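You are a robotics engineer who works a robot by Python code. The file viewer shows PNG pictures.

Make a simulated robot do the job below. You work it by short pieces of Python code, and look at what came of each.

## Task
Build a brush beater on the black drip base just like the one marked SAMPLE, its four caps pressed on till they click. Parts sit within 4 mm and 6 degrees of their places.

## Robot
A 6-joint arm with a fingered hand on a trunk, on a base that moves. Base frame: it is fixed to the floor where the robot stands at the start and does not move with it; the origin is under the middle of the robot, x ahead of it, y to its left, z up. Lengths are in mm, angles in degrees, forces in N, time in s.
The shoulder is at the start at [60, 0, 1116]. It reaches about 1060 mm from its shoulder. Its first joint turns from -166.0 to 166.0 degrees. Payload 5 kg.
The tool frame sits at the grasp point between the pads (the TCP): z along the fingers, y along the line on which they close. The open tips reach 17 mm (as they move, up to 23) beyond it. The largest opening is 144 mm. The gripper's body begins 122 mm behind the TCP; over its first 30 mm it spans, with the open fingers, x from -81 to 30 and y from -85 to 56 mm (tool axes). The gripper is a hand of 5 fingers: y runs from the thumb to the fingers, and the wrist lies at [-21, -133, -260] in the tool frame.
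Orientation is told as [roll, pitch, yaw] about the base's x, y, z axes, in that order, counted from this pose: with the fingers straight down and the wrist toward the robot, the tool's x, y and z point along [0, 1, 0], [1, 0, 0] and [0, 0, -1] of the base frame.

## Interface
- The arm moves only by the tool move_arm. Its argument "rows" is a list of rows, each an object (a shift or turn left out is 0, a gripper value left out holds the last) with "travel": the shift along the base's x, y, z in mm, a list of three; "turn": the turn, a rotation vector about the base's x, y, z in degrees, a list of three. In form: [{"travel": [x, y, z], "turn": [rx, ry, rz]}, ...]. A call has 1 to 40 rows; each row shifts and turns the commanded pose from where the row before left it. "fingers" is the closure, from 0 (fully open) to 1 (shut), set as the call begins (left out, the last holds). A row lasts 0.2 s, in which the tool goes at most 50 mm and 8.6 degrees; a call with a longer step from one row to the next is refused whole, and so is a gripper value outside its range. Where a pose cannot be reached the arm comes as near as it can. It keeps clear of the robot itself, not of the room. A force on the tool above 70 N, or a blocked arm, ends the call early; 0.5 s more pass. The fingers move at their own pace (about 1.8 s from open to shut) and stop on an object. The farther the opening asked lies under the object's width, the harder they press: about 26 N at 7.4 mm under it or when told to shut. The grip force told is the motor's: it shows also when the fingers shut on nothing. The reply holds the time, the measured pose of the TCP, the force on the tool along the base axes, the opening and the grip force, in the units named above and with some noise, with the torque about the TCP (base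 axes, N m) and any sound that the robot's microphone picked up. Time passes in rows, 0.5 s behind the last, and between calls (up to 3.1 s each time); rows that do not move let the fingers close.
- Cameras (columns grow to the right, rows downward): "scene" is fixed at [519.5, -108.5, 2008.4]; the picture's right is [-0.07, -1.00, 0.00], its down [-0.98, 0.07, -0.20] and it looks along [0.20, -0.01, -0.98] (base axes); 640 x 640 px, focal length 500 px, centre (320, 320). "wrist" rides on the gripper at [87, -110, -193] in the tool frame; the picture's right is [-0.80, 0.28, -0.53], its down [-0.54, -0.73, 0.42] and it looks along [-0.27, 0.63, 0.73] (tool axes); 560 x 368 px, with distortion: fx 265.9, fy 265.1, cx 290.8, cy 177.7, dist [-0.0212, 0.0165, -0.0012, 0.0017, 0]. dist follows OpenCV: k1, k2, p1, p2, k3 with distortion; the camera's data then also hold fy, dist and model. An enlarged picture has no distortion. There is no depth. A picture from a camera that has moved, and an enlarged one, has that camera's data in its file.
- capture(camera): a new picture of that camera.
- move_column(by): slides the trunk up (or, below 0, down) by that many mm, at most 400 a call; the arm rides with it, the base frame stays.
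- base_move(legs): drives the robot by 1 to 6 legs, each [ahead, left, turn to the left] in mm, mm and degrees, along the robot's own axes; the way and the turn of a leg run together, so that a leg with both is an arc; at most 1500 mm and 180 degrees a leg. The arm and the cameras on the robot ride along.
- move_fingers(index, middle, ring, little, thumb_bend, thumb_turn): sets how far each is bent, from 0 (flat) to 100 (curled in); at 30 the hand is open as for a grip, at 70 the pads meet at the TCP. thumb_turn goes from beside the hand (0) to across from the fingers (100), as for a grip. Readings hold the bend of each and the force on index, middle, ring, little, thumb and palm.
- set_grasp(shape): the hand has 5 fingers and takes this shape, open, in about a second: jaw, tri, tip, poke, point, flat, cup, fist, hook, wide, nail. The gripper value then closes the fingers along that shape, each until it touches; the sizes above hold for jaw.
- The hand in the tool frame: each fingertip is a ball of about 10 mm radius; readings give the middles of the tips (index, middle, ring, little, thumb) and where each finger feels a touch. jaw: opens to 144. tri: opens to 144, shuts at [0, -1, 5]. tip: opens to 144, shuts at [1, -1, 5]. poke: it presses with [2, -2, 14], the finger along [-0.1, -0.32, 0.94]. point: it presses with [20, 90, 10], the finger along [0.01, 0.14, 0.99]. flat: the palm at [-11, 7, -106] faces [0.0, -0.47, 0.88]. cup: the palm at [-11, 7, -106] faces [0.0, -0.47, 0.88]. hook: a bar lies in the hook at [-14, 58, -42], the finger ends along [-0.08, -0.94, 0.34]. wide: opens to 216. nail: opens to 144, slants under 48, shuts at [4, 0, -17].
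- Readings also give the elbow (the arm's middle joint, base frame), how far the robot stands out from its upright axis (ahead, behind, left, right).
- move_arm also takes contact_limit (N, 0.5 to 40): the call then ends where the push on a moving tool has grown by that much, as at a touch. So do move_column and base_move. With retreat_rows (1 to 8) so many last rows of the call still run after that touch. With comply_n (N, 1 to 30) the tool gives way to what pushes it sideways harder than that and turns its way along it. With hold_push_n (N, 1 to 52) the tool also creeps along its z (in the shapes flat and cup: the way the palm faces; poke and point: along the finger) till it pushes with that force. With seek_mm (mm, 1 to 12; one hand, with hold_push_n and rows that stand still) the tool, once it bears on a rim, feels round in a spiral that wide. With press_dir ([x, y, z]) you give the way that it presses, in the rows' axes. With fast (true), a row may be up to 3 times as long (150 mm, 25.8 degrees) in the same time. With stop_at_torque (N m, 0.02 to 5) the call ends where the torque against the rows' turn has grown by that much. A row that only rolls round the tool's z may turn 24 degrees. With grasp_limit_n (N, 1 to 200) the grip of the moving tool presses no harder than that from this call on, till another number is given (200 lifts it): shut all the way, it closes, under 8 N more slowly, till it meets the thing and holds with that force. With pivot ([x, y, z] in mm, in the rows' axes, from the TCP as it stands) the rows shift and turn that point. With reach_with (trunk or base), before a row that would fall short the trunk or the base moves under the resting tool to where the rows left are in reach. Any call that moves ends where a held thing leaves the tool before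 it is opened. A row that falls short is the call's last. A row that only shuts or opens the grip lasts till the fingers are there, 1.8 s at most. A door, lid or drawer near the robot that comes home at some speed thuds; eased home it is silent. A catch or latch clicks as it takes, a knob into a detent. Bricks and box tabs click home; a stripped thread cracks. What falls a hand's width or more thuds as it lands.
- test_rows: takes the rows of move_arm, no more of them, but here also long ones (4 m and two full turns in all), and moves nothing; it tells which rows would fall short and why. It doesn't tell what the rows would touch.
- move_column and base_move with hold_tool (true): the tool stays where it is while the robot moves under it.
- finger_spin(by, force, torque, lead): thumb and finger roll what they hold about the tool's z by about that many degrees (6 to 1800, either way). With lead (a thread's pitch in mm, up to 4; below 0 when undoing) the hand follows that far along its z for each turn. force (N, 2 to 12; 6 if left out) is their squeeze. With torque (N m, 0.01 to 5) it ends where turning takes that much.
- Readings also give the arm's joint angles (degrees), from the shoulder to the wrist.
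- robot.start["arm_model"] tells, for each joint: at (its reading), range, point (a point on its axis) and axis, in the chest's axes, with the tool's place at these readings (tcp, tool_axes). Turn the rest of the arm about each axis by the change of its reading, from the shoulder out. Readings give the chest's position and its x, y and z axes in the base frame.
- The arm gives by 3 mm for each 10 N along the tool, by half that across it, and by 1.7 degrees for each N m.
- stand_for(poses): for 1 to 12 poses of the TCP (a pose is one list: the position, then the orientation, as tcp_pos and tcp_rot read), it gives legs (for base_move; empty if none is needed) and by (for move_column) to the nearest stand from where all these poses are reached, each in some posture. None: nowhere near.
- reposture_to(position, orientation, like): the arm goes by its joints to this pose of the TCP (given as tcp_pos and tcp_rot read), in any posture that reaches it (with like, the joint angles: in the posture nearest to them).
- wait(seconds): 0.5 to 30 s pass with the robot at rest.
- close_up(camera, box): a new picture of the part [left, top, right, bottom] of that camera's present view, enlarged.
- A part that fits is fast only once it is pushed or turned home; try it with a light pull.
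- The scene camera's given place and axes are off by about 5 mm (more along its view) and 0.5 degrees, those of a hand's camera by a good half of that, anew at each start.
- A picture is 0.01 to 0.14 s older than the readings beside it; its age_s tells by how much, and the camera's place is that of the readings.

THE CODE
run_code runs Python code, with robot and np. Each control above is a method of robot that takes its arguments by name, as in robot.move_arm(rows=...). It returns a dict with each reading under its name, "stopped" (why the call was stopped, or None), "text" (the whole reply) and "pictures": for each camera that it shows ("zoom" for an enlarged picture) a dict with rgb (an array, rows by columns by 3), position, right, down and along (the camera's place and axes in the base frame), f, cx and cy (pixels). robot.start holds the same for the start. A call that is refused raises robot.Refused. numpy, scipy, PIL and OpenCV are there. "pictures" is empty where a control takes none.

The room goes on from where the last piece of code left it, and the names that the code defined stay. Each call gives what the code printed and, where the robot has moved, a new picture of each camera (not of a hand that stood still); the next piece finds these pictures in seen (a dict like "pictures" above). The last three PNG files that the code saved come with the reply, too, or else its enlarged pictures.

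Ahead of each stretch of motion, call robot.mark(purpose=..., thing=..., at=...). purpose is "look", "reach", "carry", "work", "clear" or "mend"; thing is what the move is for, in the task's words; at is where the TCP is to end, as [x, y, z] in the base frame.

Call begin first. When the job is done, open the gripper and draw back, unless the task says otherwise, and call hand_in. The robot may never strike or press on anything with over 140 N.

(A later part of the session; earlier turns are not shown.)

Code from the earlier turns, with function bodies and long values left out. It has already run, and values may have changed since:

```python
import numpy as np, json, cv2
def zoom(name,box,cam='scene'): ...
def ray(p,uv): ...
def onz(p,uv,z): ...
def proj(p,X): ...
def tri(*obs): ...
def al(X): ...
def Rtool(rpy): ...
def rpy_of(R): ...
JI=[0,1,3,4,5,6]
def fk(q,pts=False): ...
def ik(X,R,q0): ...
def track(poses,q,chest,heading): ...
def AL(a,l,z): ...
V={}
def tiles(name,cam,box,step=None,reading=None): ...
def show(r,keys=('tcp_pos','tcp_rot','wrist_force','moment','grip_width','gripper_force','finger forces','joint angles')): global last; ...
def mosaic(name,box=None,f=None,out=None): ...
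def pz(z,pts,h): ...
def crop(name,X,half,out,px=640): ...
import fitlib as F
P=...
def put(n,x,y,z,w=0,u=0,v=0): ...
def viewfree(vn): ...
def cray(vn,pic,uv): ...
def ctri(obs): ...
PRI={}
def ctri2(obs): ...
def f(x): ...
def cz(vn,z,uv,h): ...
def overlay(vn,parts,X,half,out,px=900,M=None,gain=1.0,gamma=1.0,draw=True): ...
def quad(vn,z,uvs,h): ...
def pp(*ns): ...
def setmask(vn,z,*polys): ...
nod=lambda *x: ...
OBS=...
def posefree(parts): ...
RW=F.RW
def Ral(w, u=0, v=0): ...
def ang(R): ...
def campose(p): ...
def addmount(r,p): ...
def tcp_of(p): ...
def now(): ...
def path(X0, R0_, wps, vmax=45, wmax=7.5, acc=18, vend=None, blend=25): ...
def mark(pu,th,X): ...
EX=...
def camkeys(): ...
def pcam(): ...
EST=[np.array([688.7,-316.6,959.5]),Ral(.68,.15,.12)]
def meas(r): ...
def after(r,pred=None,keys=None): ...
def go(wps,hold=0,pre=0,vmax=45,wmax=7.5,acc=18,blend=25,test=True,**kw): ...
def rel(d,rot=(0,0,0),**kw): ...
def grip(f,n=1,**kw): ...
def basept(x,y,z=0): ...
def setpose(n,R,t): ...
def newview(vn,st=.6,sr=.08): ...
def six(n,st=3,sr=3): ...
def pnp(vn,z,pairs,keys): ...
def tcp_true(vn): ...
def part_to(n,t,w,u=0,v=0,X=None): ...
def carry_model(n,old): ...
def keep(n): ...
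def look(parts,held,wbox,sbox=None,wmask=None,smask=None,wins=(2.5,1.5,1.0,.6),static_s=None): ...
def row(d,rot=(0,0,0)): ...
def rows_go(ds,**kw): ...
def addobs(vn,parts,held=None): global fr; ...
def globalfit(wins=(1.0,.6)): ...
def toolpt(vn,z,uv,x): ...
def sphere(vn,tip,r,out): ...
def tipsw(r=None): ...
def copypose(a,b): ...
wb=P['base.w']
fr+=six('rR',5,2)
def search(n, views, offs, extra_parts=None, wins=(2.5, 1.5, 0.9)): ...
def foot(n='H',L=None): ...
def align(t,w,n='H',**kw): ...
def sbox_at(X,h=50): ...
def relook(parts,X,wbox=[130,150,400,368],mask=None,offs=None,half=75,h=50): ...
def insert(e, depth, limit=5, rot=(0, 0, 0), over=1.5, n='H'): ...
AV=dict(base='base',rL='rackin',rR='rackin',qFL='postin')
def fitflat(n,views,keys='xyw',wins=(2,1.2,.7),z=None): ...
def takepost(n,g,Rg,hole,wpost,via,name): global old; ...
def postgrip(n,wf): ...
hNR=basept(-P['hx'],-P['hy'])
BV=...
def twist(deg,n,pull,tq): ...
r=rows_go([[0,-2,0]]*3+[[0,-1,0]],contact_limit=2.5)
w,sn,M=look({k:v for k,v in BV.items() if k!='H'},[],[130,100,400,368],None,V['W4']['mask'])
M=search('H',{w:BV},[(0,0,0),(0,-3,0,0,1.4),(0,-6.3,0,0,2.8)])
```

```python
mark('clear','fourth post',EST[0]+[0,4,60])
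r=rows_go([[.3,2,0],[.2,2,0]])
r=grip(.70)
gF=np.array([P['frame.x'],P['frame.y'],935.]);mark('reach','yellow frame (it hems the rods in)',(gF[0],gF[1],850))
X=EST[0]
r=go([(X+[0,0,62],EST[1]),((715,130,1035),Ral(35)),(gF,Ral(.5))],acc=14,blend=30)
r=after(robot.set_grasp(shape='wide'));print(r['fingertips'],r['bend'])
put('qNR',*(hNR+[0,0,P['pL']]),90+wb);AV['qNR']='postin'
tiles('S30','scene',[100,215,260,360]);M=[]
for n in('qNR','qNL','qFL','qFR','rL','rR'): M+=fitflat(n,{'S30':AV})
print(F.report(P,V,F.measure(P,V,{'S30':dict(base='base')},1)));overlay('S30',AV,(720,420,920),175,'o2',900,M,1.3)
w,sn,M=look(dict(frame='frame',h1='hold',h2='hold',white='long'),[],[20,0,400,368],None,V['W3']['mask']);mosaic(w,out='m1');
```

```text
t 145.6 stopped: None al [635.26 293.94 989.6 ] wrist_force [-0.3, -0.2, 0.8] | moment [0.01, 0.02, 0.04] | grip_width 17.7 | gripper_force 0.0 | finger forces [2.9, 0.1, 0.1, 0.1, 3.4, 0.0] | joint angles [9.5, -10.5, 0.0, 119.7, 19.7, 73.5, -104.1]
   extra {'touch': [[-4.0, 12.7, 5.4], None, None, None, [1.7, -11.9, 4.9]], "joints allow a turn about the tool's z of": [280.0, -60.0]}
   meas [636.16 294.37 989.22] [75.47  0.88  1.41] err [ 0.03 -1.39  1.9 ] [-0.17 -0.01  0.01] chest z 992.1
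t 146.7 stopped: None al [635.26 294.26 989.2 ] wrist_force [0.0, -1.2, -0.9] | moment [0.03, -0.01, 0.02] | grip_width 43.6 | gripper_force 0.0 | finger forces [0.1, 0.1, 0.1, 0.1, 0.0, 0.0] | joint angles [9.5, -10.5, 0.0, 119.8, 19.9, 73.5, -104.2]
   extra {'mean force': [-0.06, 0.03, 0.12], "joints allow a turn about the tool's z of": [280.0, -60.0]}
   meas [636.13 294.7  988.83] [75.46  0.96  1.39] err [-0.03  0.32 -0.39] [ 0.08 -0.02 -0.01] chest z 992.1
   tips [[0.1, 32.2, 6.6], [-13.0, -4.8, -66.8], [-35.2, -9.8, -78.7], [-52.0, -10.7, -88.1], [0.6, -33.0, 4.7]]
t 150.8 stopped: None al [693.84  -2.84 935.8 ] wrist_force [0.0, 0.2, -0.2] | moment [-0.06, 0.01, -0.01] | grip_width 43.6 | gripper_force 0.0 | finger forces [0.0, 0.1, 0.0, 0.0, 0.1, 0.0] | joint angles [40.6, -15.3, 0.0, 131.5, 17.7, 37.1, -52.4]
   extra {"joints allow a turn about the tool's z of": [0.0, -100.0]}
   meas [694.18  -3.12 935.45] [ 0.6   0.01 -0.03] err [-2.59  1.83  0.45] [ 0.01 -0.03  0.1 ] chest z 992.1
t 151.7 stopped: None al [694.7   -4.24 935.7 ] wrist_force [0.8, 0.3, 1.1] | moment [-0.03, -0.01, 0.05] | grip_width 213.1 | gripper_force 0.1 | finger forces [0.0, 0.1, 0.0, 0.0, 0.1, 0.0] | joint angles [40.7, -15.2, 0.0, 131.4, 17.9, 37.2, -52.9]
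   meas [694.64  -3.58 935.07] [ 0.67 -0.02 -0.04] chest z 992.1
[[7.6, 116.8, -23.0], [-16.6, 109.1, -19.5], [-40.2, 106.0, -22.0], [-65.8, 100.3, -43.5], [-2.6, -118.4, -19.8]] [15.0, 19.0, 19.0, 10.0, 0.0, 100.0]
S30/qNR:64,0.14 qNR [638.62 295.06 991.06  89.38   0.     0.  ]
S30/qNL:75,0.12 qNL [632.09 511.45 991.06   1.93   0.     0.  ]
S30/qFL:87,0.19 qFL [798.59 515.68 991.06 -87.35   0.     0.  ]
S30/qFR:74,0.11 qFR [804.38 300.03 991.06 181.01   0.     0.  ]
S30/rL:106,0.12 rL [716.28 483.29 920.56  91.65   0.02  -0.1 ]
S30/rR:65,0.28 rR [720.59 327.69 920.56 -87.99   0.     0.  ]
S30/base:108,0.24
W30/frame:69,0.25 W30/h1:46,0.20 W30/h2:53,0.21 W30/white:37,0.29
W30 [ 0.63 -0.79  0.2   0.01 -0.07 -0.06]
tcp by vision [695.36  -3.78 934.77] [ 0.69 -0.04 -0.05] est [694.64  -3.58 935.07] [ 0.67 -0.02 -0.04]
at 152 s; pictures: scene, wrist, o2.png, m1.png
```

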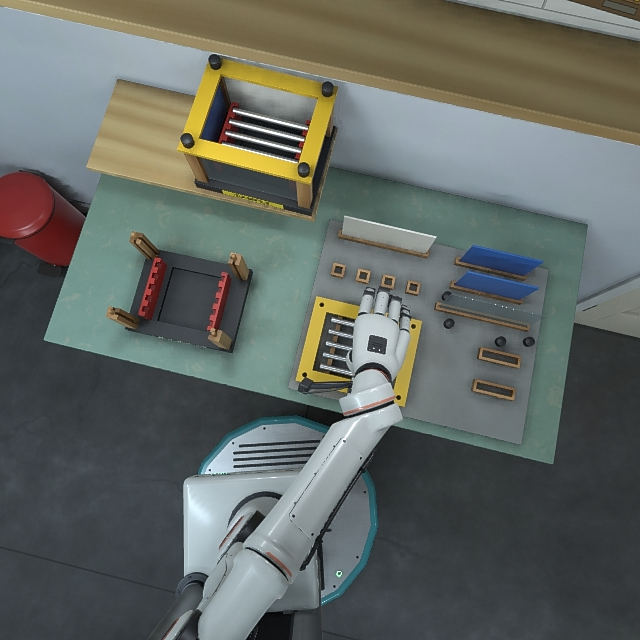

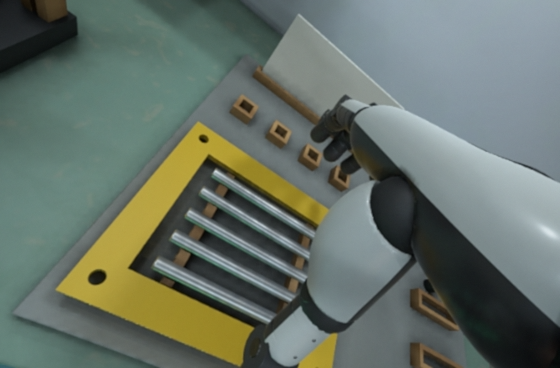

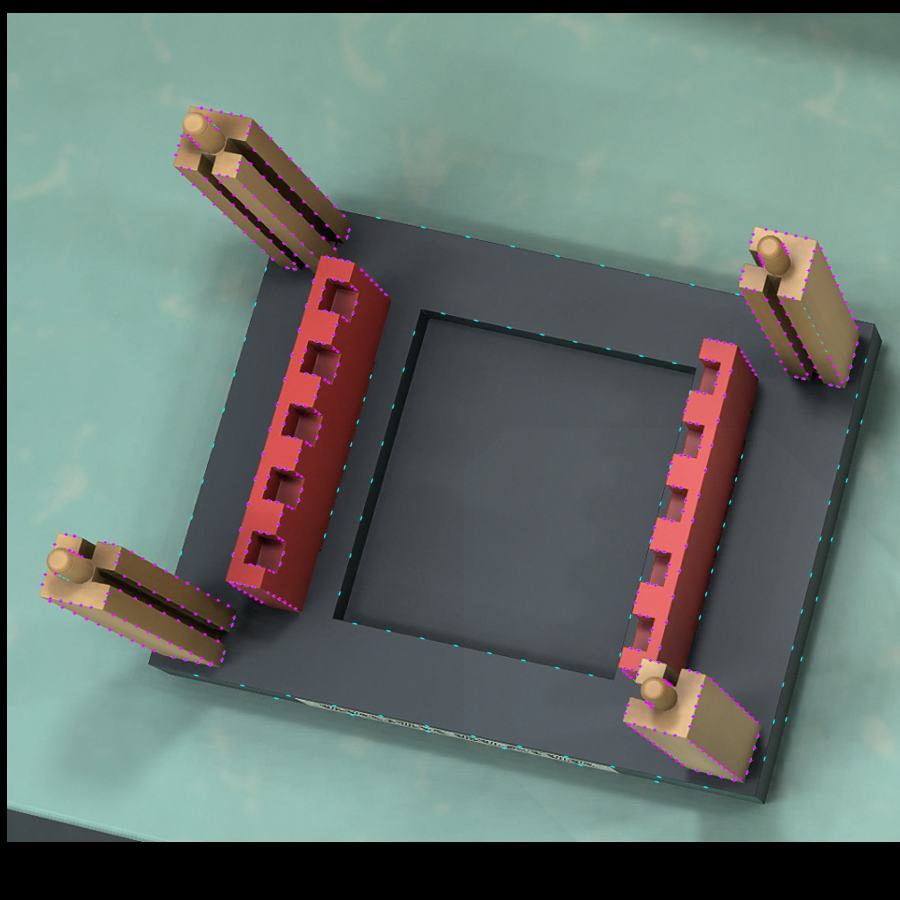

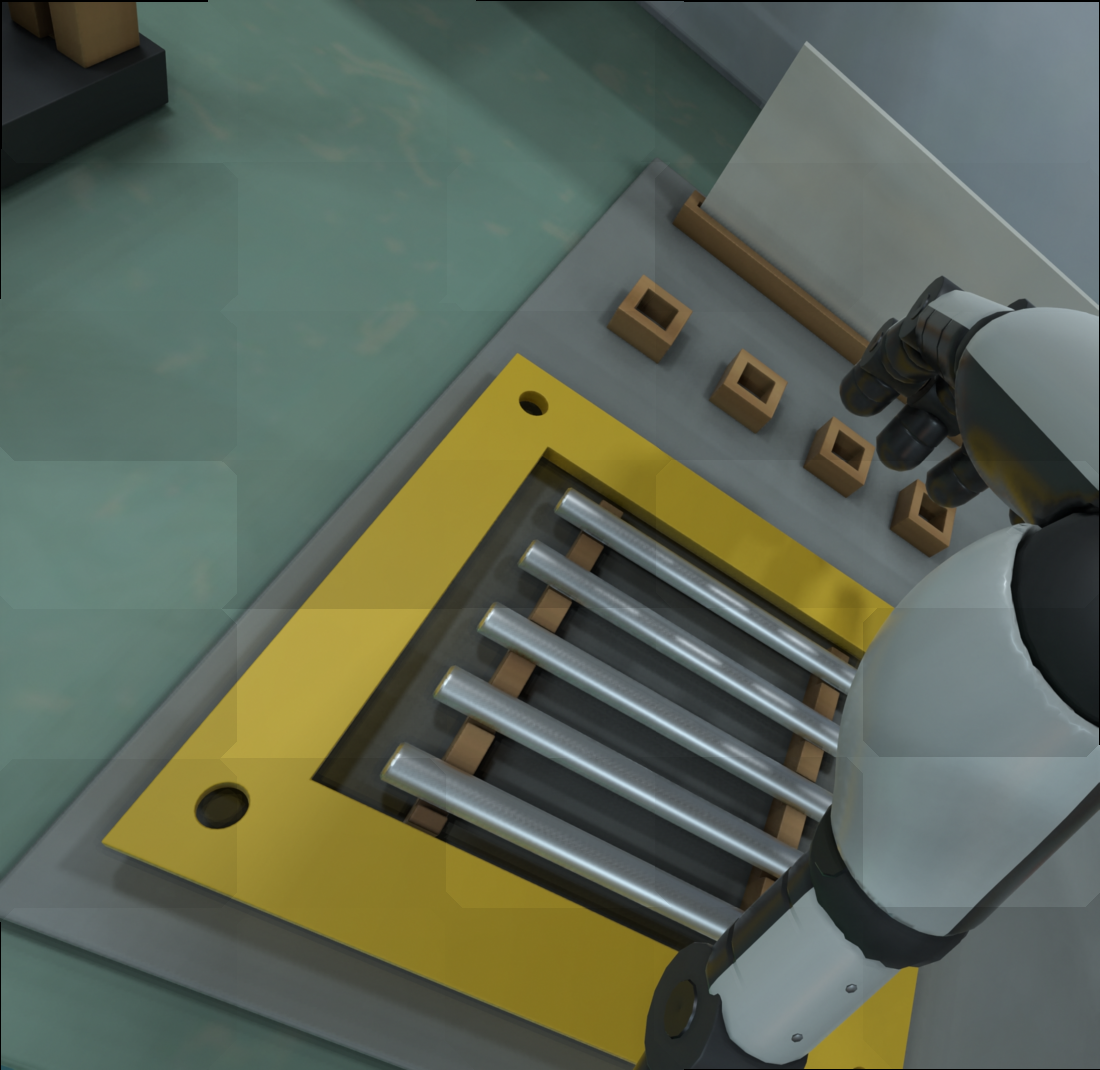

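```python
def jcheck(poses):
    ch=np.array(last['chest position']);q=np.array(last['joint angles'])[JI]
    for (qq,e),p in zip(track([(RW.T@np.array(X,float),RW.T@R) for X,R in poses],q,ch,0.15),poses): print(np.round(p[0]),ang(p[1]).round(),qq.round(),round(e,1))
jcheck([((697,-5,850),Ral(.5)),((697,-5,885),Ral(.5)),((676,-228,885),Ral(.5)),((676,-228,852),Ral(.5)),((752,-5,885),Ral(.5,0,-22)),((642,-5,880),Ral(.5,0,-22)),((642,-5,960),Ral(.5,0,-22)),((740,150,1040),Ral(.5)),((666,404,1040),Ral(1.7)),((666,404,928),Ral(1.7)),((770,407,928),Ral(1.7))])
for uv in [(479,348),(519,356),(517,368),(477,359),(474,381),(516,390),(515,401),(473,391)]: pass
tiles('S30','scene',[440,300,545,410]);overlay('S30',{},(730,-310,865),110,'o1',900)
r=go([((697.3,-5.5,885),Ral(.5))],acc=10);print(r['fingertips']);print(tipsw())
```

```text
[697  -5 850] [0. 0. 0.] [ 41.  -7. 138.  39.  24. -69.] 0.0
[697  -5 885] [0. 0. 0.] [ 41. -11. 135.  28.  29. -60.] 0.0
[ 676 -228  885] [0. 0. 0.] [ 69.   8. 115.  33.  48. -95.] 0.0
[ 676 -228  852] [0. 0. 0.] [  69.   11.  117.   38.   45. -100.] 0.0
[752  -5 885] [  0.   0. -22.] [  44.   -7.  144.  111.   30. -143.] 0.0
[642  -5 880] [  0.   0. -22.] [  58.  -16.  147.   66.   43. -116.] 41.5
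[642  -5 960] [  0.   0. -22.] [ 57. -31. 147.  54.  43. -98.] 19.1
[ 740  150 1040] [0. 0. 0.] [ 14. -16. 118. -15.  49.  -8.] 0.0
[ 666  404 1040] [2. 0. 0.] [-27. -10. 112. -48.  63.  40.] 0.0
[666 404 928] [2. 0. 0.] [-27.  -5. 123. -52.  47.  57.] 0.0
[770 407 928] [2. 0. 0.] [-18.   7. 109. -46.  43.  47.] 0.0
t 153.0 stopped: None al [697.77  -6.31 884.8 ] wrist_force [0.4, -0.6, -0.5] | moment [0.04, 0.0, -0.01] | grip_width 215.4 | gripper_force 0.1 | finger forces [0.0, 0.0, 0.0, 0.0, 0.0, 0.0] | joint angles [40.8, -10.5, 0.0, 135.0, 28.1, 29.0, -59.7]
   extra {"joints allow a turn about the tool's z of": [0.0, -100.0]}
   meas [698.23  -6.44 884.14] [0.64 0.   0.11] err [ 0.93 -0.94 -0.86] [0.   0.11 0.14] chest z 989.7
[[8.8, 117.3, -24.5], [-14.8, 117.6, -24.7], [-39.0, 119.2, -28.8], [-65.6, 112.1, -57.6], [0.1, -118.7, -22.8]]
[[815.56   4.37 905.83]
 [816.12 -19.23 906.03]
 [579.67  -6.96 904.56]]
at 153 s; pictures: scene, wrist, o1.png
```

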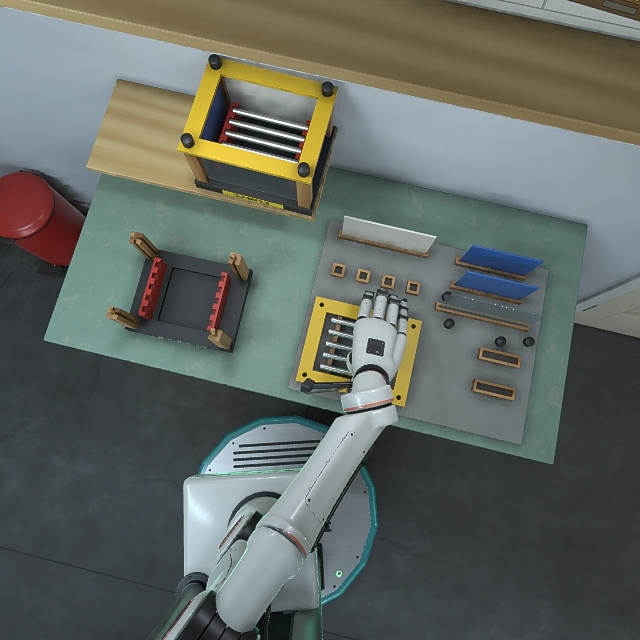

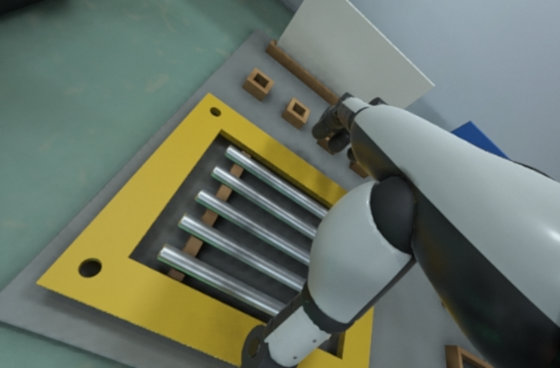

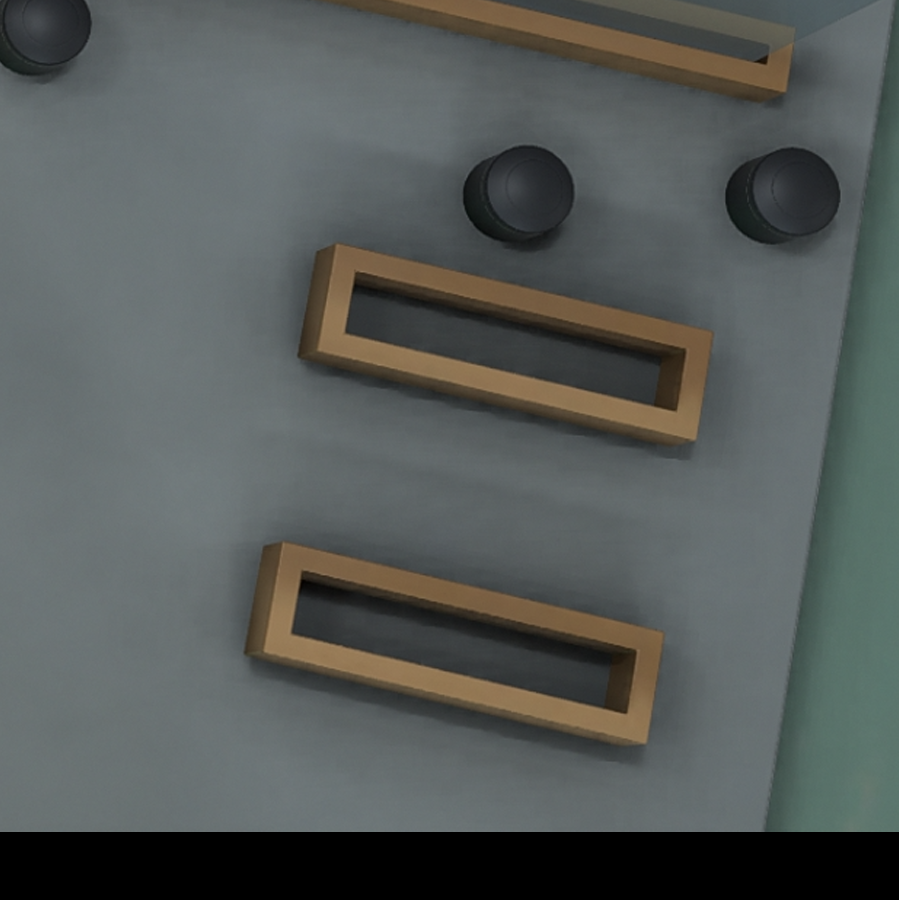

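```python
for uv in [(337,243),(713,331),(697,438),(318,350),(284,542),(664,632),(647,744),(264,652)]: print(cz('S30','o1',uv,869),end='')
print()
r=go([((697.3,-5.5,852.3),Ral(.5))],acc=8,contact_limit=6);print(tipsw())
r=grip(1.0,grasp_limit_n=16);print(r.get('touch'));print(tipsw())
```

```text
[ 772.65 -272.73  869.  ][ 773.64 -366.18  869.  ][ 746.79 -366.75  869.  ][ 745.55 -273.    869.  ][ 697.52 -273.51  869.  ][ 698.47 -366.83  869.  ][ 671.05 -367.35  869.  ][ 670.32 -273.67  869.  ]
t 154.9 stopped: None al [696.69  -4.56 853.  ] wrist_force [-0.2, 0.7, 1.9] | moment [0.02, 0.11, -0.03] | grip_width 216.2 | gripper_force 0.0 | finger forces [0.0, 0.1, 0.1, 0.0, 1.5, 0.0] | joint angles [40.8, -7.5, 0.0, 137.5, 37.6, 23.8, -66.8]
   extra {'touch': [None, None, None, None, [-0.9, -100.3, -22.5]], "joints allow a turn about the tool's z of": [0.0, -100.0]}
   meas [696.2   -4.63 852.34] [0.22 0.17 0.01] err [-1.1   0.87  0.04] [ 0.17  0.01 -0.28] chest z 989.7
[[814.09   5.14 874.23]
 [814.54 -18.46 874.39]
 [576.55  -4.44 873.23]]
t 156.0 stopped: None al [697.73  -4.54 857.  ] wrist_force [-1.4, 0.3, 6.3] | moment [-0.19, -0.32, 0.06] | grip_width 201.5 | gripper_force 0.0 | finger forces [0.1, 4.6, 0.3, 0.3, 3.3, 0.0] | joint angles [40.8, -7.9, 0.0, 137.7, 38.6, 23.6, -67.6]
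   extra {'mean force': [-1.19, 0.75, 3.62], 'touch': [None, [-13.1, 113.1, -1.2], None, None, [-1.2, -98.9, -18.1]], "joints allow a turn about the tool's z of": [0.0, -100.0]}
   meas [698.01  -4.97 855.91] [ 0.22 -0.01 -0.78] err [1.26 0.09 3.59] [-0.09 -0.78 -0.14] chest z 989.8
   tips [[9.9, 111.6, -19.4], [-14.9, 108.1, -11.1], [-39.1, 110.2, -21.1], [-62.6, 101.5, -42.4], [-0.3, -114.7, -19.6]]
[None, [-13.1, 113.1, -1.2], None, None, [-1.2, -98.9, -18.1]]
[[809.43   6.06 874.23]
 [806.14 -18.75 865.88]
 [583.19  -5.   871.35]]
at 156 s; pictures: scene, wrist
```

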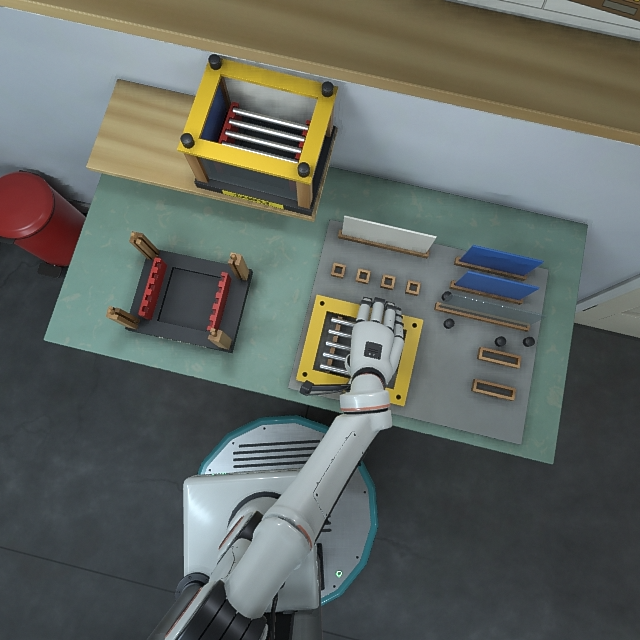

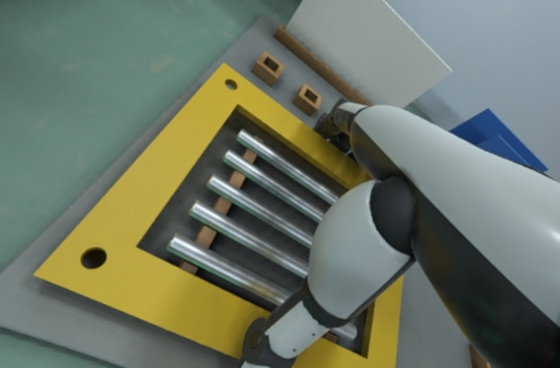

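```python
w,sn,M=look(dict(h1='hold',h2='hold',white='long'),[],[20,0,420,368],[290,285,430,420],V['W3']['mask']);mosaic(w,out='m1')
copypose('H','frame');FV=dict(H='frame')
M=search('H',{w:FV,sn:FV},[(0,0,0),(2,0,1,0,0,-3),(2,0,2,0,0,-6),(2,0,0,0,0,3)],wins=(4,2.5,1.5,.9));overlay(sn,FV,(700,-5,870),150,'o2',900,M)
```

```text
W31/h1:46,0.25 W31/h2:53,0.28 W31/white:14,0.64
W31 [-0.5  -0.09 -0.05 -0.    0.05 -0.04]
tcp by vision [697.57  -5.57 854.67] [ 0.2  -0.02 -0.61] est [698.01  -4.97 855.91] [ 0.22 -0.01 -0.78]
scores [139, 139, 138, 71]
W31/H:61,0.23 S31/H:103,0.15
H [697.66  -5.21 876.98   0.39   0.05  -5.46]
  sd [0.04 0.03 0.16 0.02 0.09 0.08]
at 156 s; pictures: m1.png, o2.png
```

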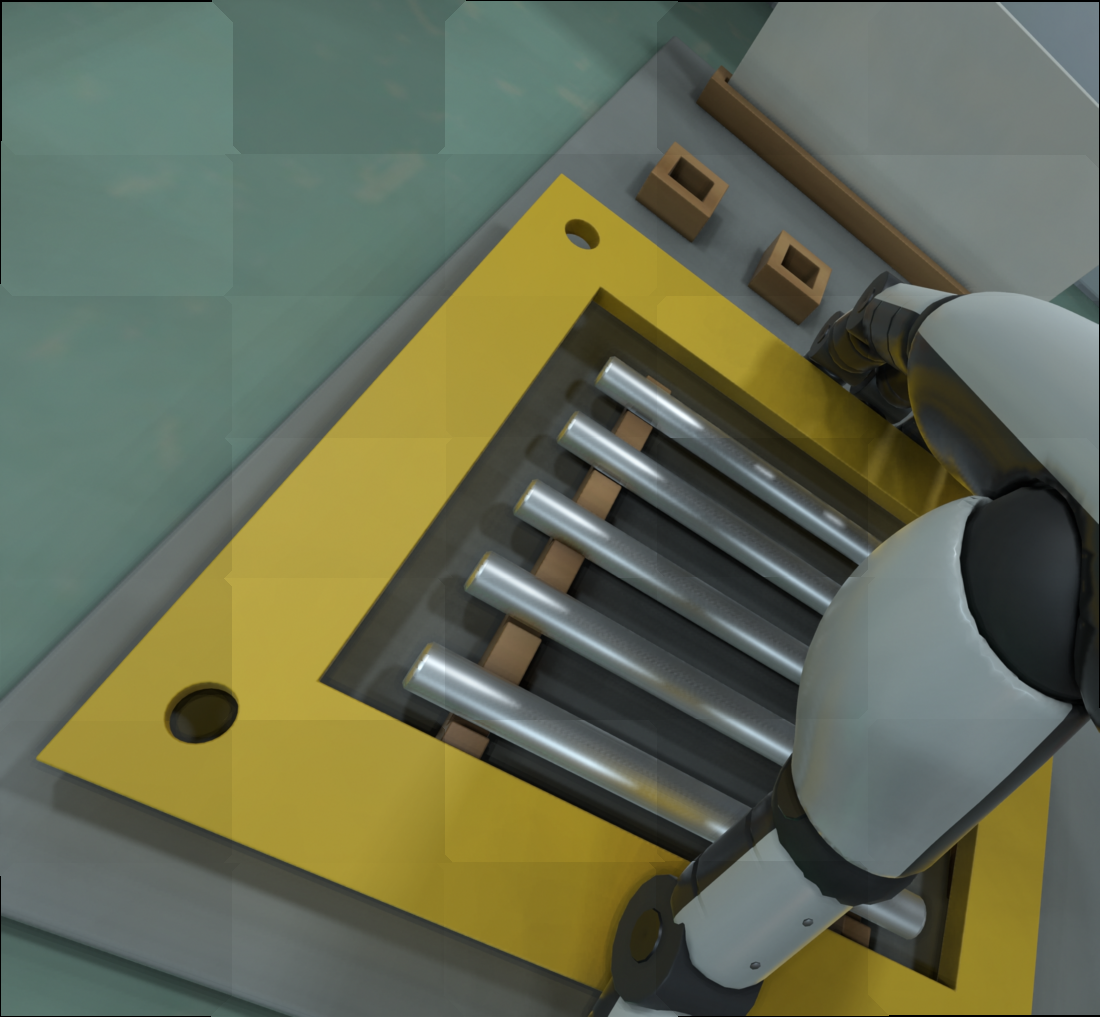

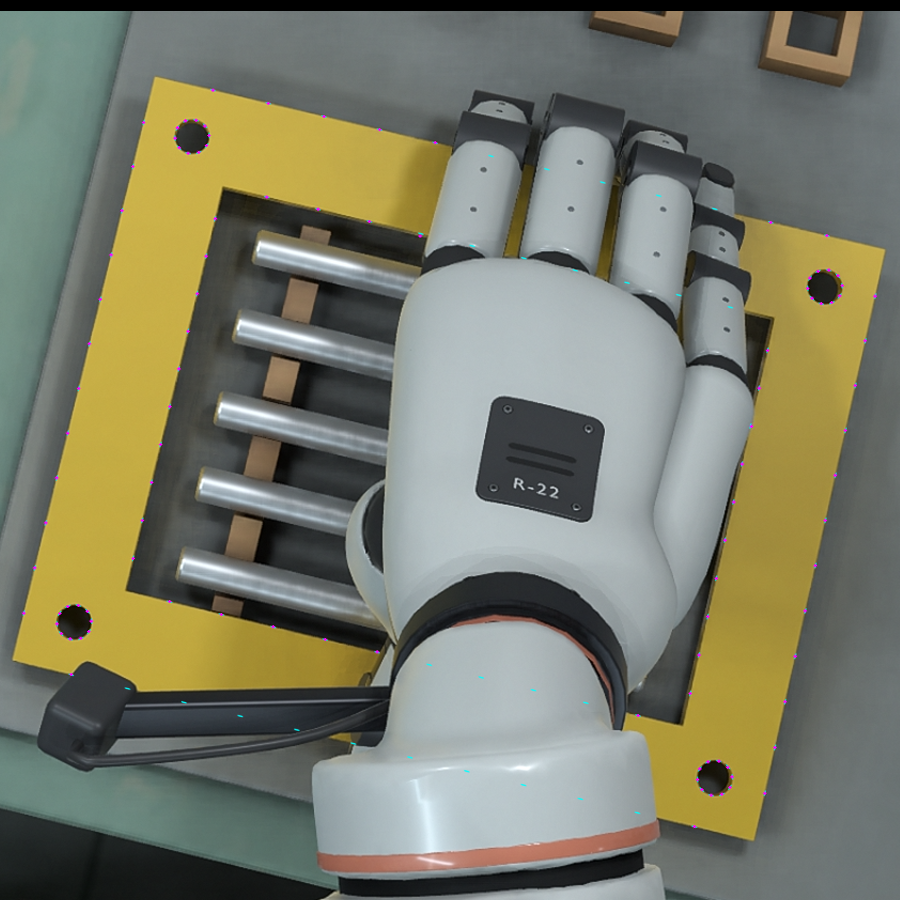

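```python
jcheck([((697,-5,930),Ral(.5)),((697,105,930),Ral(-89.5)),((697,105,876),Ral(-89.5)),((683,-122,900),Ral(-89.5)),((683,-122,878),Ral(-89.5))])
mark('mend','yellow frame (regrip at its left border)',(697,105,877))
r=grip(0.0,grasp_limit_n=200)
X=EST[0]
r=go([(X+[0,0,45],EST[1]),((697,104,925),Ral(-89.5))],acc=7,blend=20)
r=after(robot.set_grasp(shape='tri'))
r=go([((697,104,903),Ral(-89.5))],hold=6,fingers=1-36/144);print(r['fingertips'])
w,sn,M=look(dict(h2='hold',white='long',bl1='short',c1='cap'),[],[60,0,400,368],[290,285,430,420],V['W3']['mask'])
copypose('H','frame');M=search('H',{w:FV,sn:FV},[(0,0,0),(2,0,0),(-2,0,0)],wins=(4,2.5,1.5,.9));print(tipsw())
overlay(w,dict(FV,**{f'd{i}':'rod' for i in range(5)}),(697,70,875),80,'o1',900,M)
```

```text
[697  -5 930] [0. 0. 0.] [ 41. -14. 132.  19.  36. -53.] 0.0
[697 105 930] [-90.   0.   0.] [  0.   2. 115. -64.  93.  92.] 0.0
[697 105 876] [-90.   0.   0.] [  0.   6. 119. -62.  86.  99.] 0.0
[ 683 -122  900] [-90.   0.   0.] [ 31.   1. 121. -62.  67.  82.] 0.0
[ 683 -122  878] [-90.   0.   0.] [ 31.   2. 123. -63.  64.  86.] 0.0
t 158.6 stopped: None al [697.66  -4.98 856.7 ] wrist_force [-0.1, 0.4, 1.3] | moment [0.05, 0.12, 0.01] | grip_width 216.1 | gripper_force 0.1 | finger forces [0.0, 0.1, 0.1, 0.0, 1.2, 0.1] | joint angles [40.8, -8.2, 0.0, 137.7, 38.6, 23.5, -67.7]
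   extra {'mean force': [0.03, -0.03, 1.34], 'touch': [None, None, None, None, [-0.7, -101.1, -22.1]], "joints allow a turn about the tool's z of": [0.0, -100.0]}
   meas [697.65  -5.28 857.19] [ 0.22 -0.23 -0.98] err [0.09 0.29 2.52] [-0.21 -0.37  0.02] chest z 989.7
   tips [[8.5, 118.2, -25.5], [-15.5, 119.0, -25.3], [-38.9, 118.9, -29.3], [-66.4, 112.5, -56.8], [0.1, -119.5, -23.5]]
t 163.3 stopped: None al [695.98 105.17 920.5 ] wrist_force [-0.6, 0.3, 0.4] | moment [0.01, -0.01, -0.02] | grip_width 215.6 | gripper_force 0.0 | finger forces [0.0, 0.1, 0.0, 0.0, 0.1, 0.1] | joint angles [0.0, 2.5, 0.0, 115.7, -62.7, 91.2, 92.9]
   extra {"joints allow a turn about the tool's z of": [130.0, -70.0]}
   meas [696.23 105.28 920.05] [-89.23   0.86  -0.15] err [-0.77  1.28 -4.95] [ 0.86 -0.15  0.27] chest z 989.7
t 164.2 stopped: None al [695.95 105.26 920.6 ] wrist_force [-0.7, 0.0, 0.4] | moment [-0.01, 0.03, 0.01] | grip_width 136.2 | gripper_force 0.0 | finger forces [0.0, 0.1, 0.0, 0.0, 0.0, 0.0] | joint angles [0.1, 2.5, 0.0, 115.6, -62.7, 91.2, 92.8]
   meas [696.19 105.33 920.16] [-89.25   0.87  -0.08] chest z 989.7
t 166.3 stopped: None al [698.62 103.8  902.9 ] wrist_force [0.1, 0.4, -0.4] | moment [0.0, -0.01, -0.02] | grip_width 35.1 | gripper_force 0.0 | finger forces [0.1, 0.1, 0.1, 0.0, 0.0, 0.1] | joint angles [-0.2, 4.2, 0.0, 116.6, -63.0, 89.4, 96.0]
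   extra {'mean force': [0.09, 0.05, 0.07], "joints allow a turn about the tool's z of": [130.0, -70.0]}
   meas [698.44 103.93 902.54] [-89.76  -0.05  -0.3 ] err [ 1.44 -0.07 -0.46] [-0.05 -0.3  -0.26] chest z 989.7
[[12.2, 23.8, 5.2], [-11.7, 26.8, 5.3], [-35.1, -10.0, -80.1], [-52.3, -12.5, -88.9], [0.1, -26.1, 3.0]]
W32/h2:52,0.12 W32/c1:28,0.09
W32 [-0.49 -0.96  0.32 -0.05  0.02 -0.05]
tcp by vision [697.62 103.   902.63] [-89.77   0.04  -0.28] est [698.44 103.93 902.54] [-89.76  -0.05  -0.3 ]
scores [164, 164, 164]
W32/H:73,0.16 S32/H:116,0.19
H [697.26  -5.11 873.2    0.23   0.03  -0.03]
  sd [0.03 0.05 0.12 0.02 0.03 0.08]
[[710.65  79.15 894.88]
 [686.76  76.06 894.66]
 [698.34 129.   897.05]]
at 166 s; pictures: scene, wrist, o1.png
```

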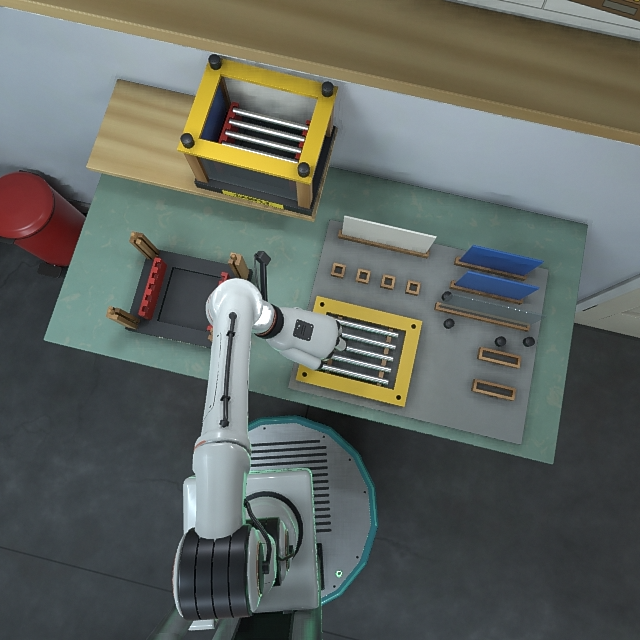

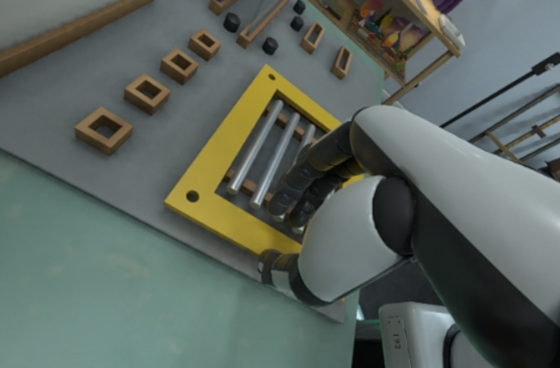

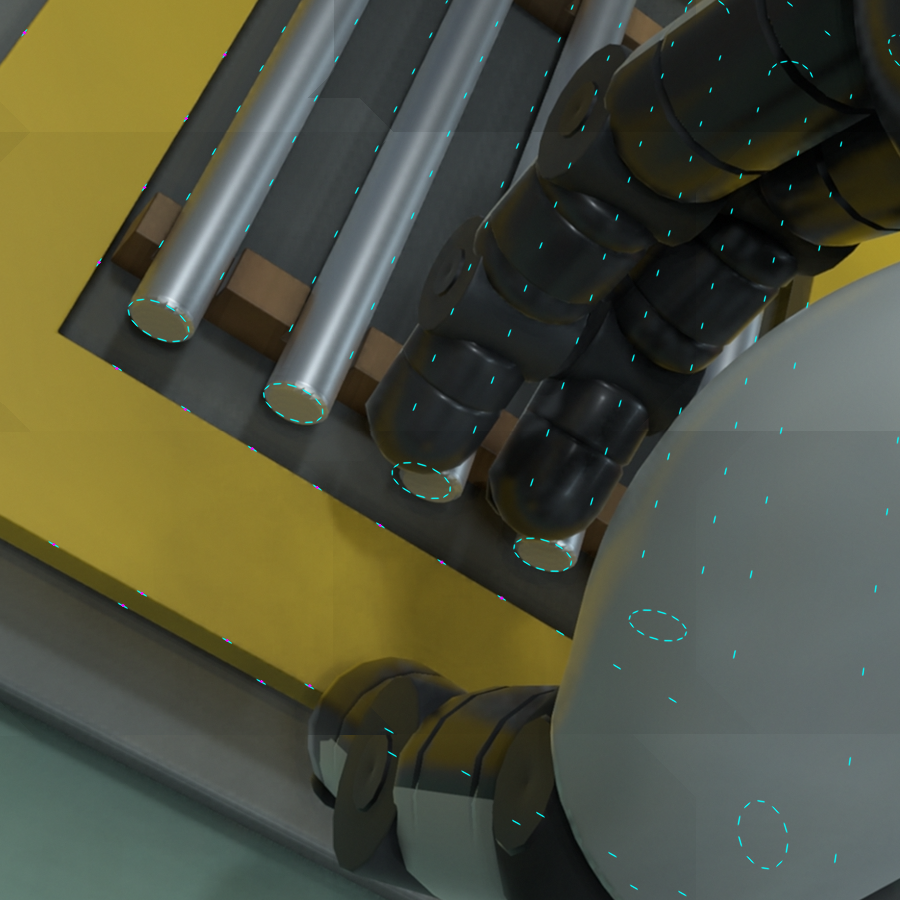

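```python
copypose('frame2','H')
r=go([((695.9,105.3,886),Ral(-89.7)),((695.9,105.3,873.5),Ral(-89.7))],acc=5,contact_limit=7,blend=3);print(r['fingertips'],r.get('touch'));print(tipsw())
```

```text
t 168.2 stopped: None al [693.91 106.4  874.7 ] wrist_force [-0.5, 1.1, 3.2] | moment [-0.17, 0.05, -0.03] | grip_width 35.8 | gripper_force 0.1 | finger forces [1.6, 3.6, 0.0, 0.0, 0.1, 0.0] | joint angles [-0.7, 6.6, 0.0, 118.3, -62.3, 86.3, 99.7]
   extra {'touch': [[6.8, 37.9, 1.4], [-6.3, 39.5, 2.2], None, None, None], "joints allow a turn about the tool's z of": [130.0, -70.0]}
   meas [694.32 106.87 874.34] [-89.72  -0.32   0.25] err [-1.58  1.57  0.84] [-0.32  0.25 -0.02] chest z 989.7
[[11.5, 26.3, 5.2], [-13.3, 28.3, 4.9], [-35.6, -10.0, -78.8], [-52.7, -12.1, -87.9], [0.2, -29.9, 3.9]] [[6.8, 37.9, 1.4], [-6.3, 39.5, 2.2], None, None, None]
[[706.61  80.49 866.63]
 [681.83  78.37 867.05]
 [695.04 136.64 867.67]]
at 168 s; pictures: scene, wrist
```

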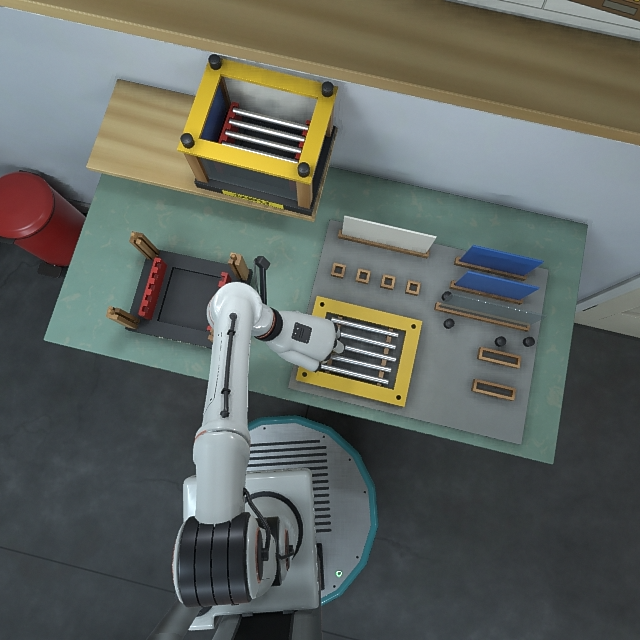

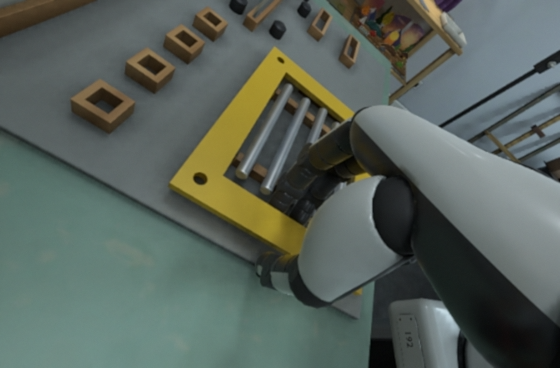

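```python
r=rows_go([([1,-1.5,2.2],[2.5,0,0])])
r=grip(1.0,n=3);print(r.get('touch'));print(tipsw())
mark('carry','yellow frame (aside, onto the empty holders)',(683,-122,880))
old=list(EST)
r=rows_go([[0,0,2],[0,0,4],[0,0,6],[0,0,8],[0,0,8],[0,0,5],[0,0,2],[0,0,0]]);print(r['fingertips'],r.get('touch'));carry_model('H',old)
w,sn,M=look(dict(h2='hold',h1='hold',c1='cap'),[],[60,0,400,368],[290,285,430,420],V['W4']['mask'])
M=search('H',{w:FV,sn:FV},[(0,0,0),(0,0,-4,0,2),(0,0,-8,0,4),(0,0,-12,0,6),(0,0,-18,0,9)],wins=(4,2.5,1.5,.9));overlay(w,FV,(697,20,900),130,'o1',900,M)
```

```text
t 168.9 stopped: None al [695.01 105.91 877.7 ] wrist_force [-1.6, 2.6, 1.0] | moment [-0.07, 0.04, -0.13] | grip_width 35.9 | gripper_force 0.1 | finger forces [0.9, 4.6, 0.0, 0.1, 0.0, 0.0] | joint angles [0.8, 5.4, 0.0, 118.6, -60.0, 84.5, 98.3]
   extra {'touch': [[6.6, 40.1, 1.8], [-5.5, 42.1, 1.7], None, None, None], "joints allow a turn about the tool's z of": [130.0, -70.0]}
   meas [694.28 105.64 876.68] [-89.66   1.98   0.16] err [-1.04  0.27  0.15] [-0.21 -0.09  0.05] chest z 990.6
t 170.6 stopped: None al [697.31 105.27 877.  ] wrist_force [-2.1, 0.2, 0.1] | moment [-0.09, 0.03, -0.08] | grip_width 26.6 | gripper_force 21.0 | finger forces [8.2, 10.7, 0.0, 0.0, 16.6, 0.1] | joint angles [0.8, 5.3, 0.0, 118.7, -59.9, 84.2, 98.3]
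   extra {'mean force': [-1.55, 0.55, 0.51], 'touch': [[12.1, 15.8, 5.8], [-11.7, 21.2, 3.9], None, None, [0.3, -14.8, 3.5]], "joints allow a turn about the tool's z of": [130.0, -70.0]}
   meas [696.62 104.86 877.27] [-89.57   2.12   0.01] err [ 1.82 -0.65  0.66] [ 0.04 -0.2   0.11] chest z 990.6
   tips [[12.0, 23.3, 5.9], [-12.7, 23.0, 4.7], [-34.6, -8.5, -91.5], [-51.6, -7.5, -99.2], [-0.2, -23.8, 4.1]]
[[12.1, 15.8, 5.8], [-11.7, 21.2, 3.9], None, None, [0.3, -14.8, 3.5]]
[[709.49  81.88 867.91]
 [684.79  81.95 869.12]
 [696.94 128.79 871.45]]
t 172.4 stopped: None al [695.58 105.77 912.1 ] wrist_force [0.3, 0.5, -2.3] | moment [0.22, -0.03, 0.01] | grip_width 27.5 | gripper_force 25.9 | finger forces [12.0, 11.6, 0.1, 0.1, 23.4, 0.0] | joint angles [1.0, 2.9, 0.0, 116.1, -60.8, 89.4, 92.8]
   extra {'touch': [[13.7, 17.2, 4.5], [-12.9, 16.5, 5.4], None, None, [0.2, -14.5, 4.3]], "joints allow a turn about the tool's z of": [130.0, -70.0]}
   meas [695.75 105.34 911.46] [-89.47   2.42   0.28] err [-0.87  0.49 -0.81] [0.3  0.27 0.1 ] chest z 990.6
[[13.0, 23.1, 5.6], [-12.8, 24.5, 6.0], [-36.1, -5.1, -93.3], [-52.8, -8.6, -100.2], [-0.6, -22.0, 2.5]] [[13.7, 17.2, 4.5], [-12.9, 16.5, 5.4], None, None, [0.2, -14.5, 4.3]]
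W33/h2:52,0.21 W33/h1:49,0.21 W33/c1:28,0.12
W33 [ 0.09 -0.54 -0.01 -0.05  0.   -0.04]
tcp by vision [695.94 104.25 910.9 ] [-89.48   2.38   0.34] est [696.18 105.1  911.86] [-89.52   2.27   0.15]
scores [162, 162, 162, 58, 48]
W33/H:74,0.21 S33/H:118,0.20
H [697.71  -5.83 896.79  -0.05   5.9   -0.98]
  sd [0.03 0.05 0.1  0.02 0.03 0.06]
at 172 s; pictures: scene, wrist, o1.png
```

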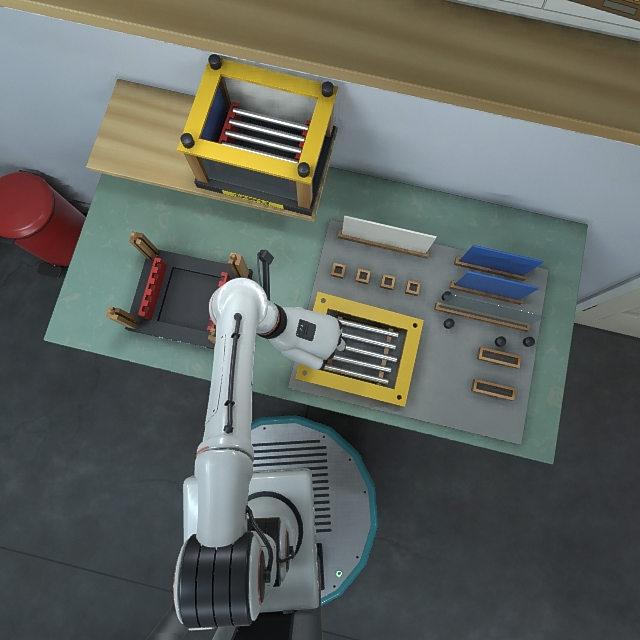

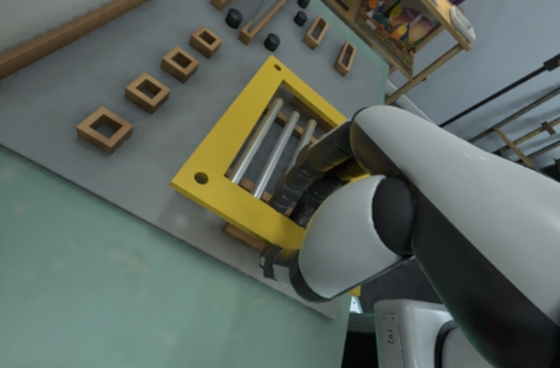

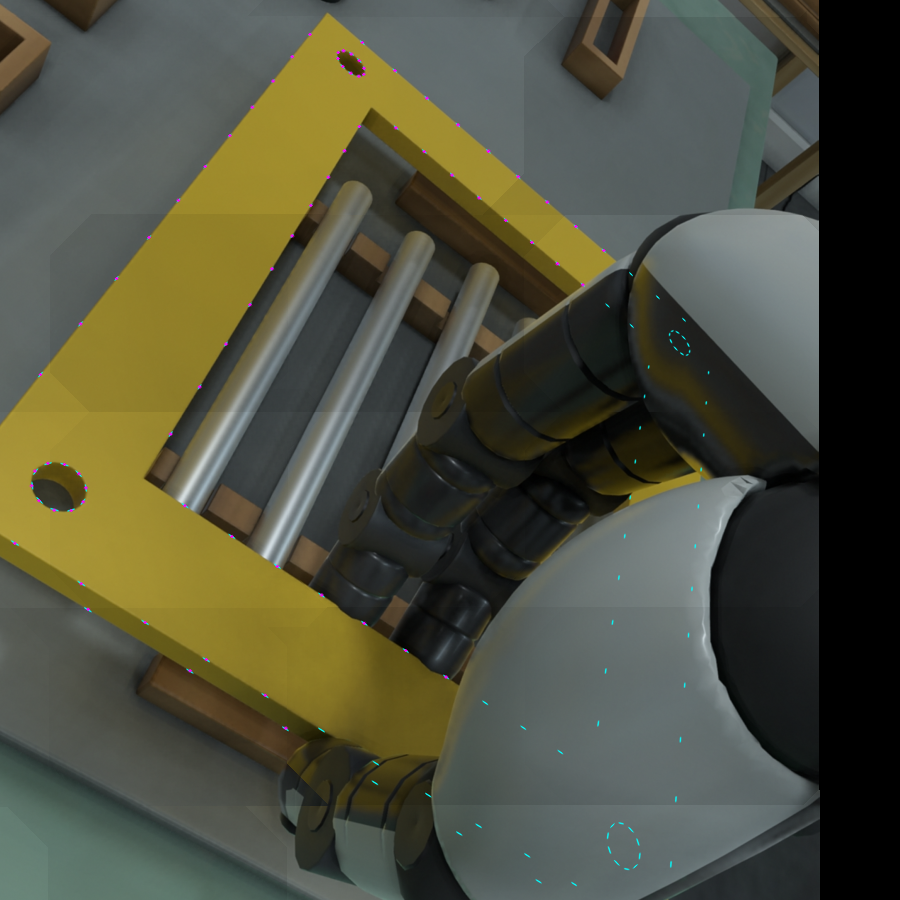

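```python
print('right support',cz(w,'o1',(399,204),853.2),cz(w,'o1',(417,173),865.3),'left',cz(w,'o1',(137,691),853.2),cz(w,'o1',(160,656),865.3))
RODS={f'd{i}':'rod' for i in range(5)}
for n in RODS: copypose(n+'_0',n)
for o in OBS.values():
    for n in RODS:
        if n in o: o[n+'_0']=o.pop(n)
    if 'frame' in o: o['frame0']=o.pop('frame')
copypose('frame0','frame')
fr=[(k.replace('.','_0.') if k[0]=='d' else k.replace('frame.','frame0.')) for k in fr]
for k in fr: PRI.setdefault(k,(P[k],30))
EX=[({(k.replace('.','_0.') if k[0]=='d' else k):a for k,a in co.items()},v,s_) for co,v,s_ in EX]
for n in RODS: fitflat(n,{sn:dict(RODS,H='frame')},wins=(3,2,1.2,.7))
overlay(sn,dict(RODS,H='frame'),(697,-20,870),100,'o2',900)
```

```text
right support [ 735.61 -111.05  853.2 ] [ 737.38 -117.31  865.3 ] left [735.3  110.04 853.2 ] [736.58 103.77 865.3 ]
S33/d0:32,0.15 d0 [642.48  -5.85 866.88   0.47   0.     0.  ]
S33/d1:28,0.10 d1 [669.37  -4.62 866.88   1.04   0.     0.  ]
S33/d2:25,0.13 d2 [696.69  -3.96 866.88   0.03   0.     0.  ]
S33/d3:27,0.08 d3 [724.41  -3.91 866.87   0.04   0.     0.  ]
S33/d4:30,0.10 d4 [752.64  -3.92 866.88   0.47   0.     0.  ]
at 172 s; pictures: o2.png
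```

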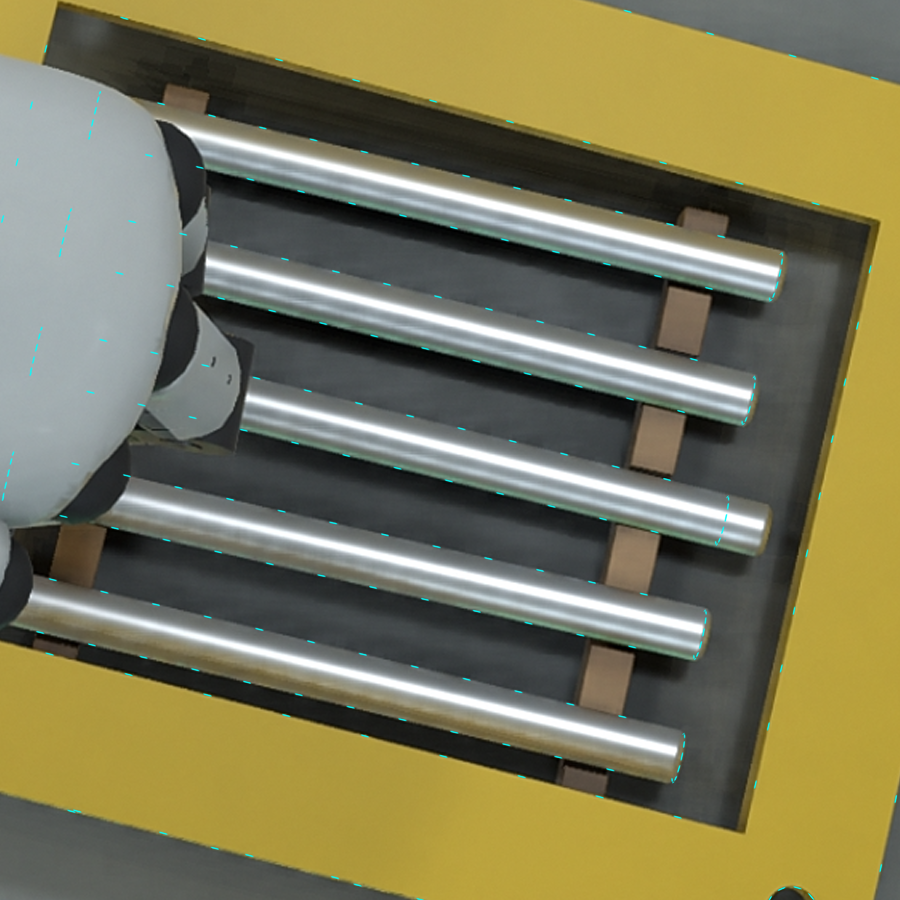

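```python
P['d2.y']-=10.5;fitflat('d2',{sn:dict(RODS,H='frame')},wins=(3,2,1.2,.7))
old=list(EST)
a1=part_to('H',(692,-50,905),.3,-1,0);a2=part_to('H',(678,-233,900),.5,-1.5,0);a3=part_to('H',(678,-233,884),.5,-1.5,0)
r=go([a1,a2,a3],acc=7,vmax=35,hold=1);carry_model('H',old)
w,sn,M=look(dict(h2='hold',bl1='short',c1='cap',c2='cap',d4='rod'),[],[60,0,400,368],[380,310,530,440],V['W4']['mask'])
M=search('H',{w:FV,sn:FV},[(0,0,0),(0,0,-4,0,2)],wins=(4,2.5,1.5,.9));overlay(sn,FV,(680,-230,880),160,'o2',900,M);print(tipsw())
```

```text
S33/d2:28,0.12 d2 [696.73 -12.79 866.88  -0.02   0.     0.  ]
t 175.3 stopped: None al [ 677.03 -122.84  885.2 ] wrist_force [0.2, 0.1, -2.0] | moment [0.21, -0.07, -0.02] | grip_width 27.2 | gripper_force 26.4 | finger forces [11.8, 12.5, 0.0, 0.0, 24.3, 0.1] | joint angles [27.4, 2.1, 0.0, 124.1, -70.1, 68.4, 90.1]
   extra {'touch': [[12.8, 16.9, 4.7], [-12.5, 16.2, 4.5], None, None, [0.4, -14.0, 4.0]], "joints allow a turn about the tool's z of": [150.0, -50.0]}
   meas [ 676.82 -122.89  884.66] [-89.17  -5.26   1.09] err [ 1.51 -0.86  0.84] [-0.23 -0.22 -0.17] chest z 990.0
W34/bl1:6,1.74 W34/c1:30,0.56 W34/c2:29,0.21 W34/d4:17,0.19 S34/c1:26,0.14 S34/c2:31,0.30 S34/d4:13,0.23
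W34 [-0.31 -0.5  -0.12  0.01  0.06 -0.05]
tcp by vision [ 675.99 -123.34  884.09] [-89.25  -5.19   1.22] est [ 676.82 -122.89  884.66] [-89.17  -5.26   1.09]
scores [156, 156]
W34/H:74,0.31 S34/H:116,0.18
H [ 678.8  -234.12  882.76    0.42   -0.8     0.95]
  sd [0.03 0.07 0.11 0.02 0.03 0.07]
[[ 688.84 -147.56  877.47]
 [ 664.97 -147.94  879.22]
 [ 675.67 -102.    877.03]]
at 175 s; pictures: scene, wrist, o2.png
```

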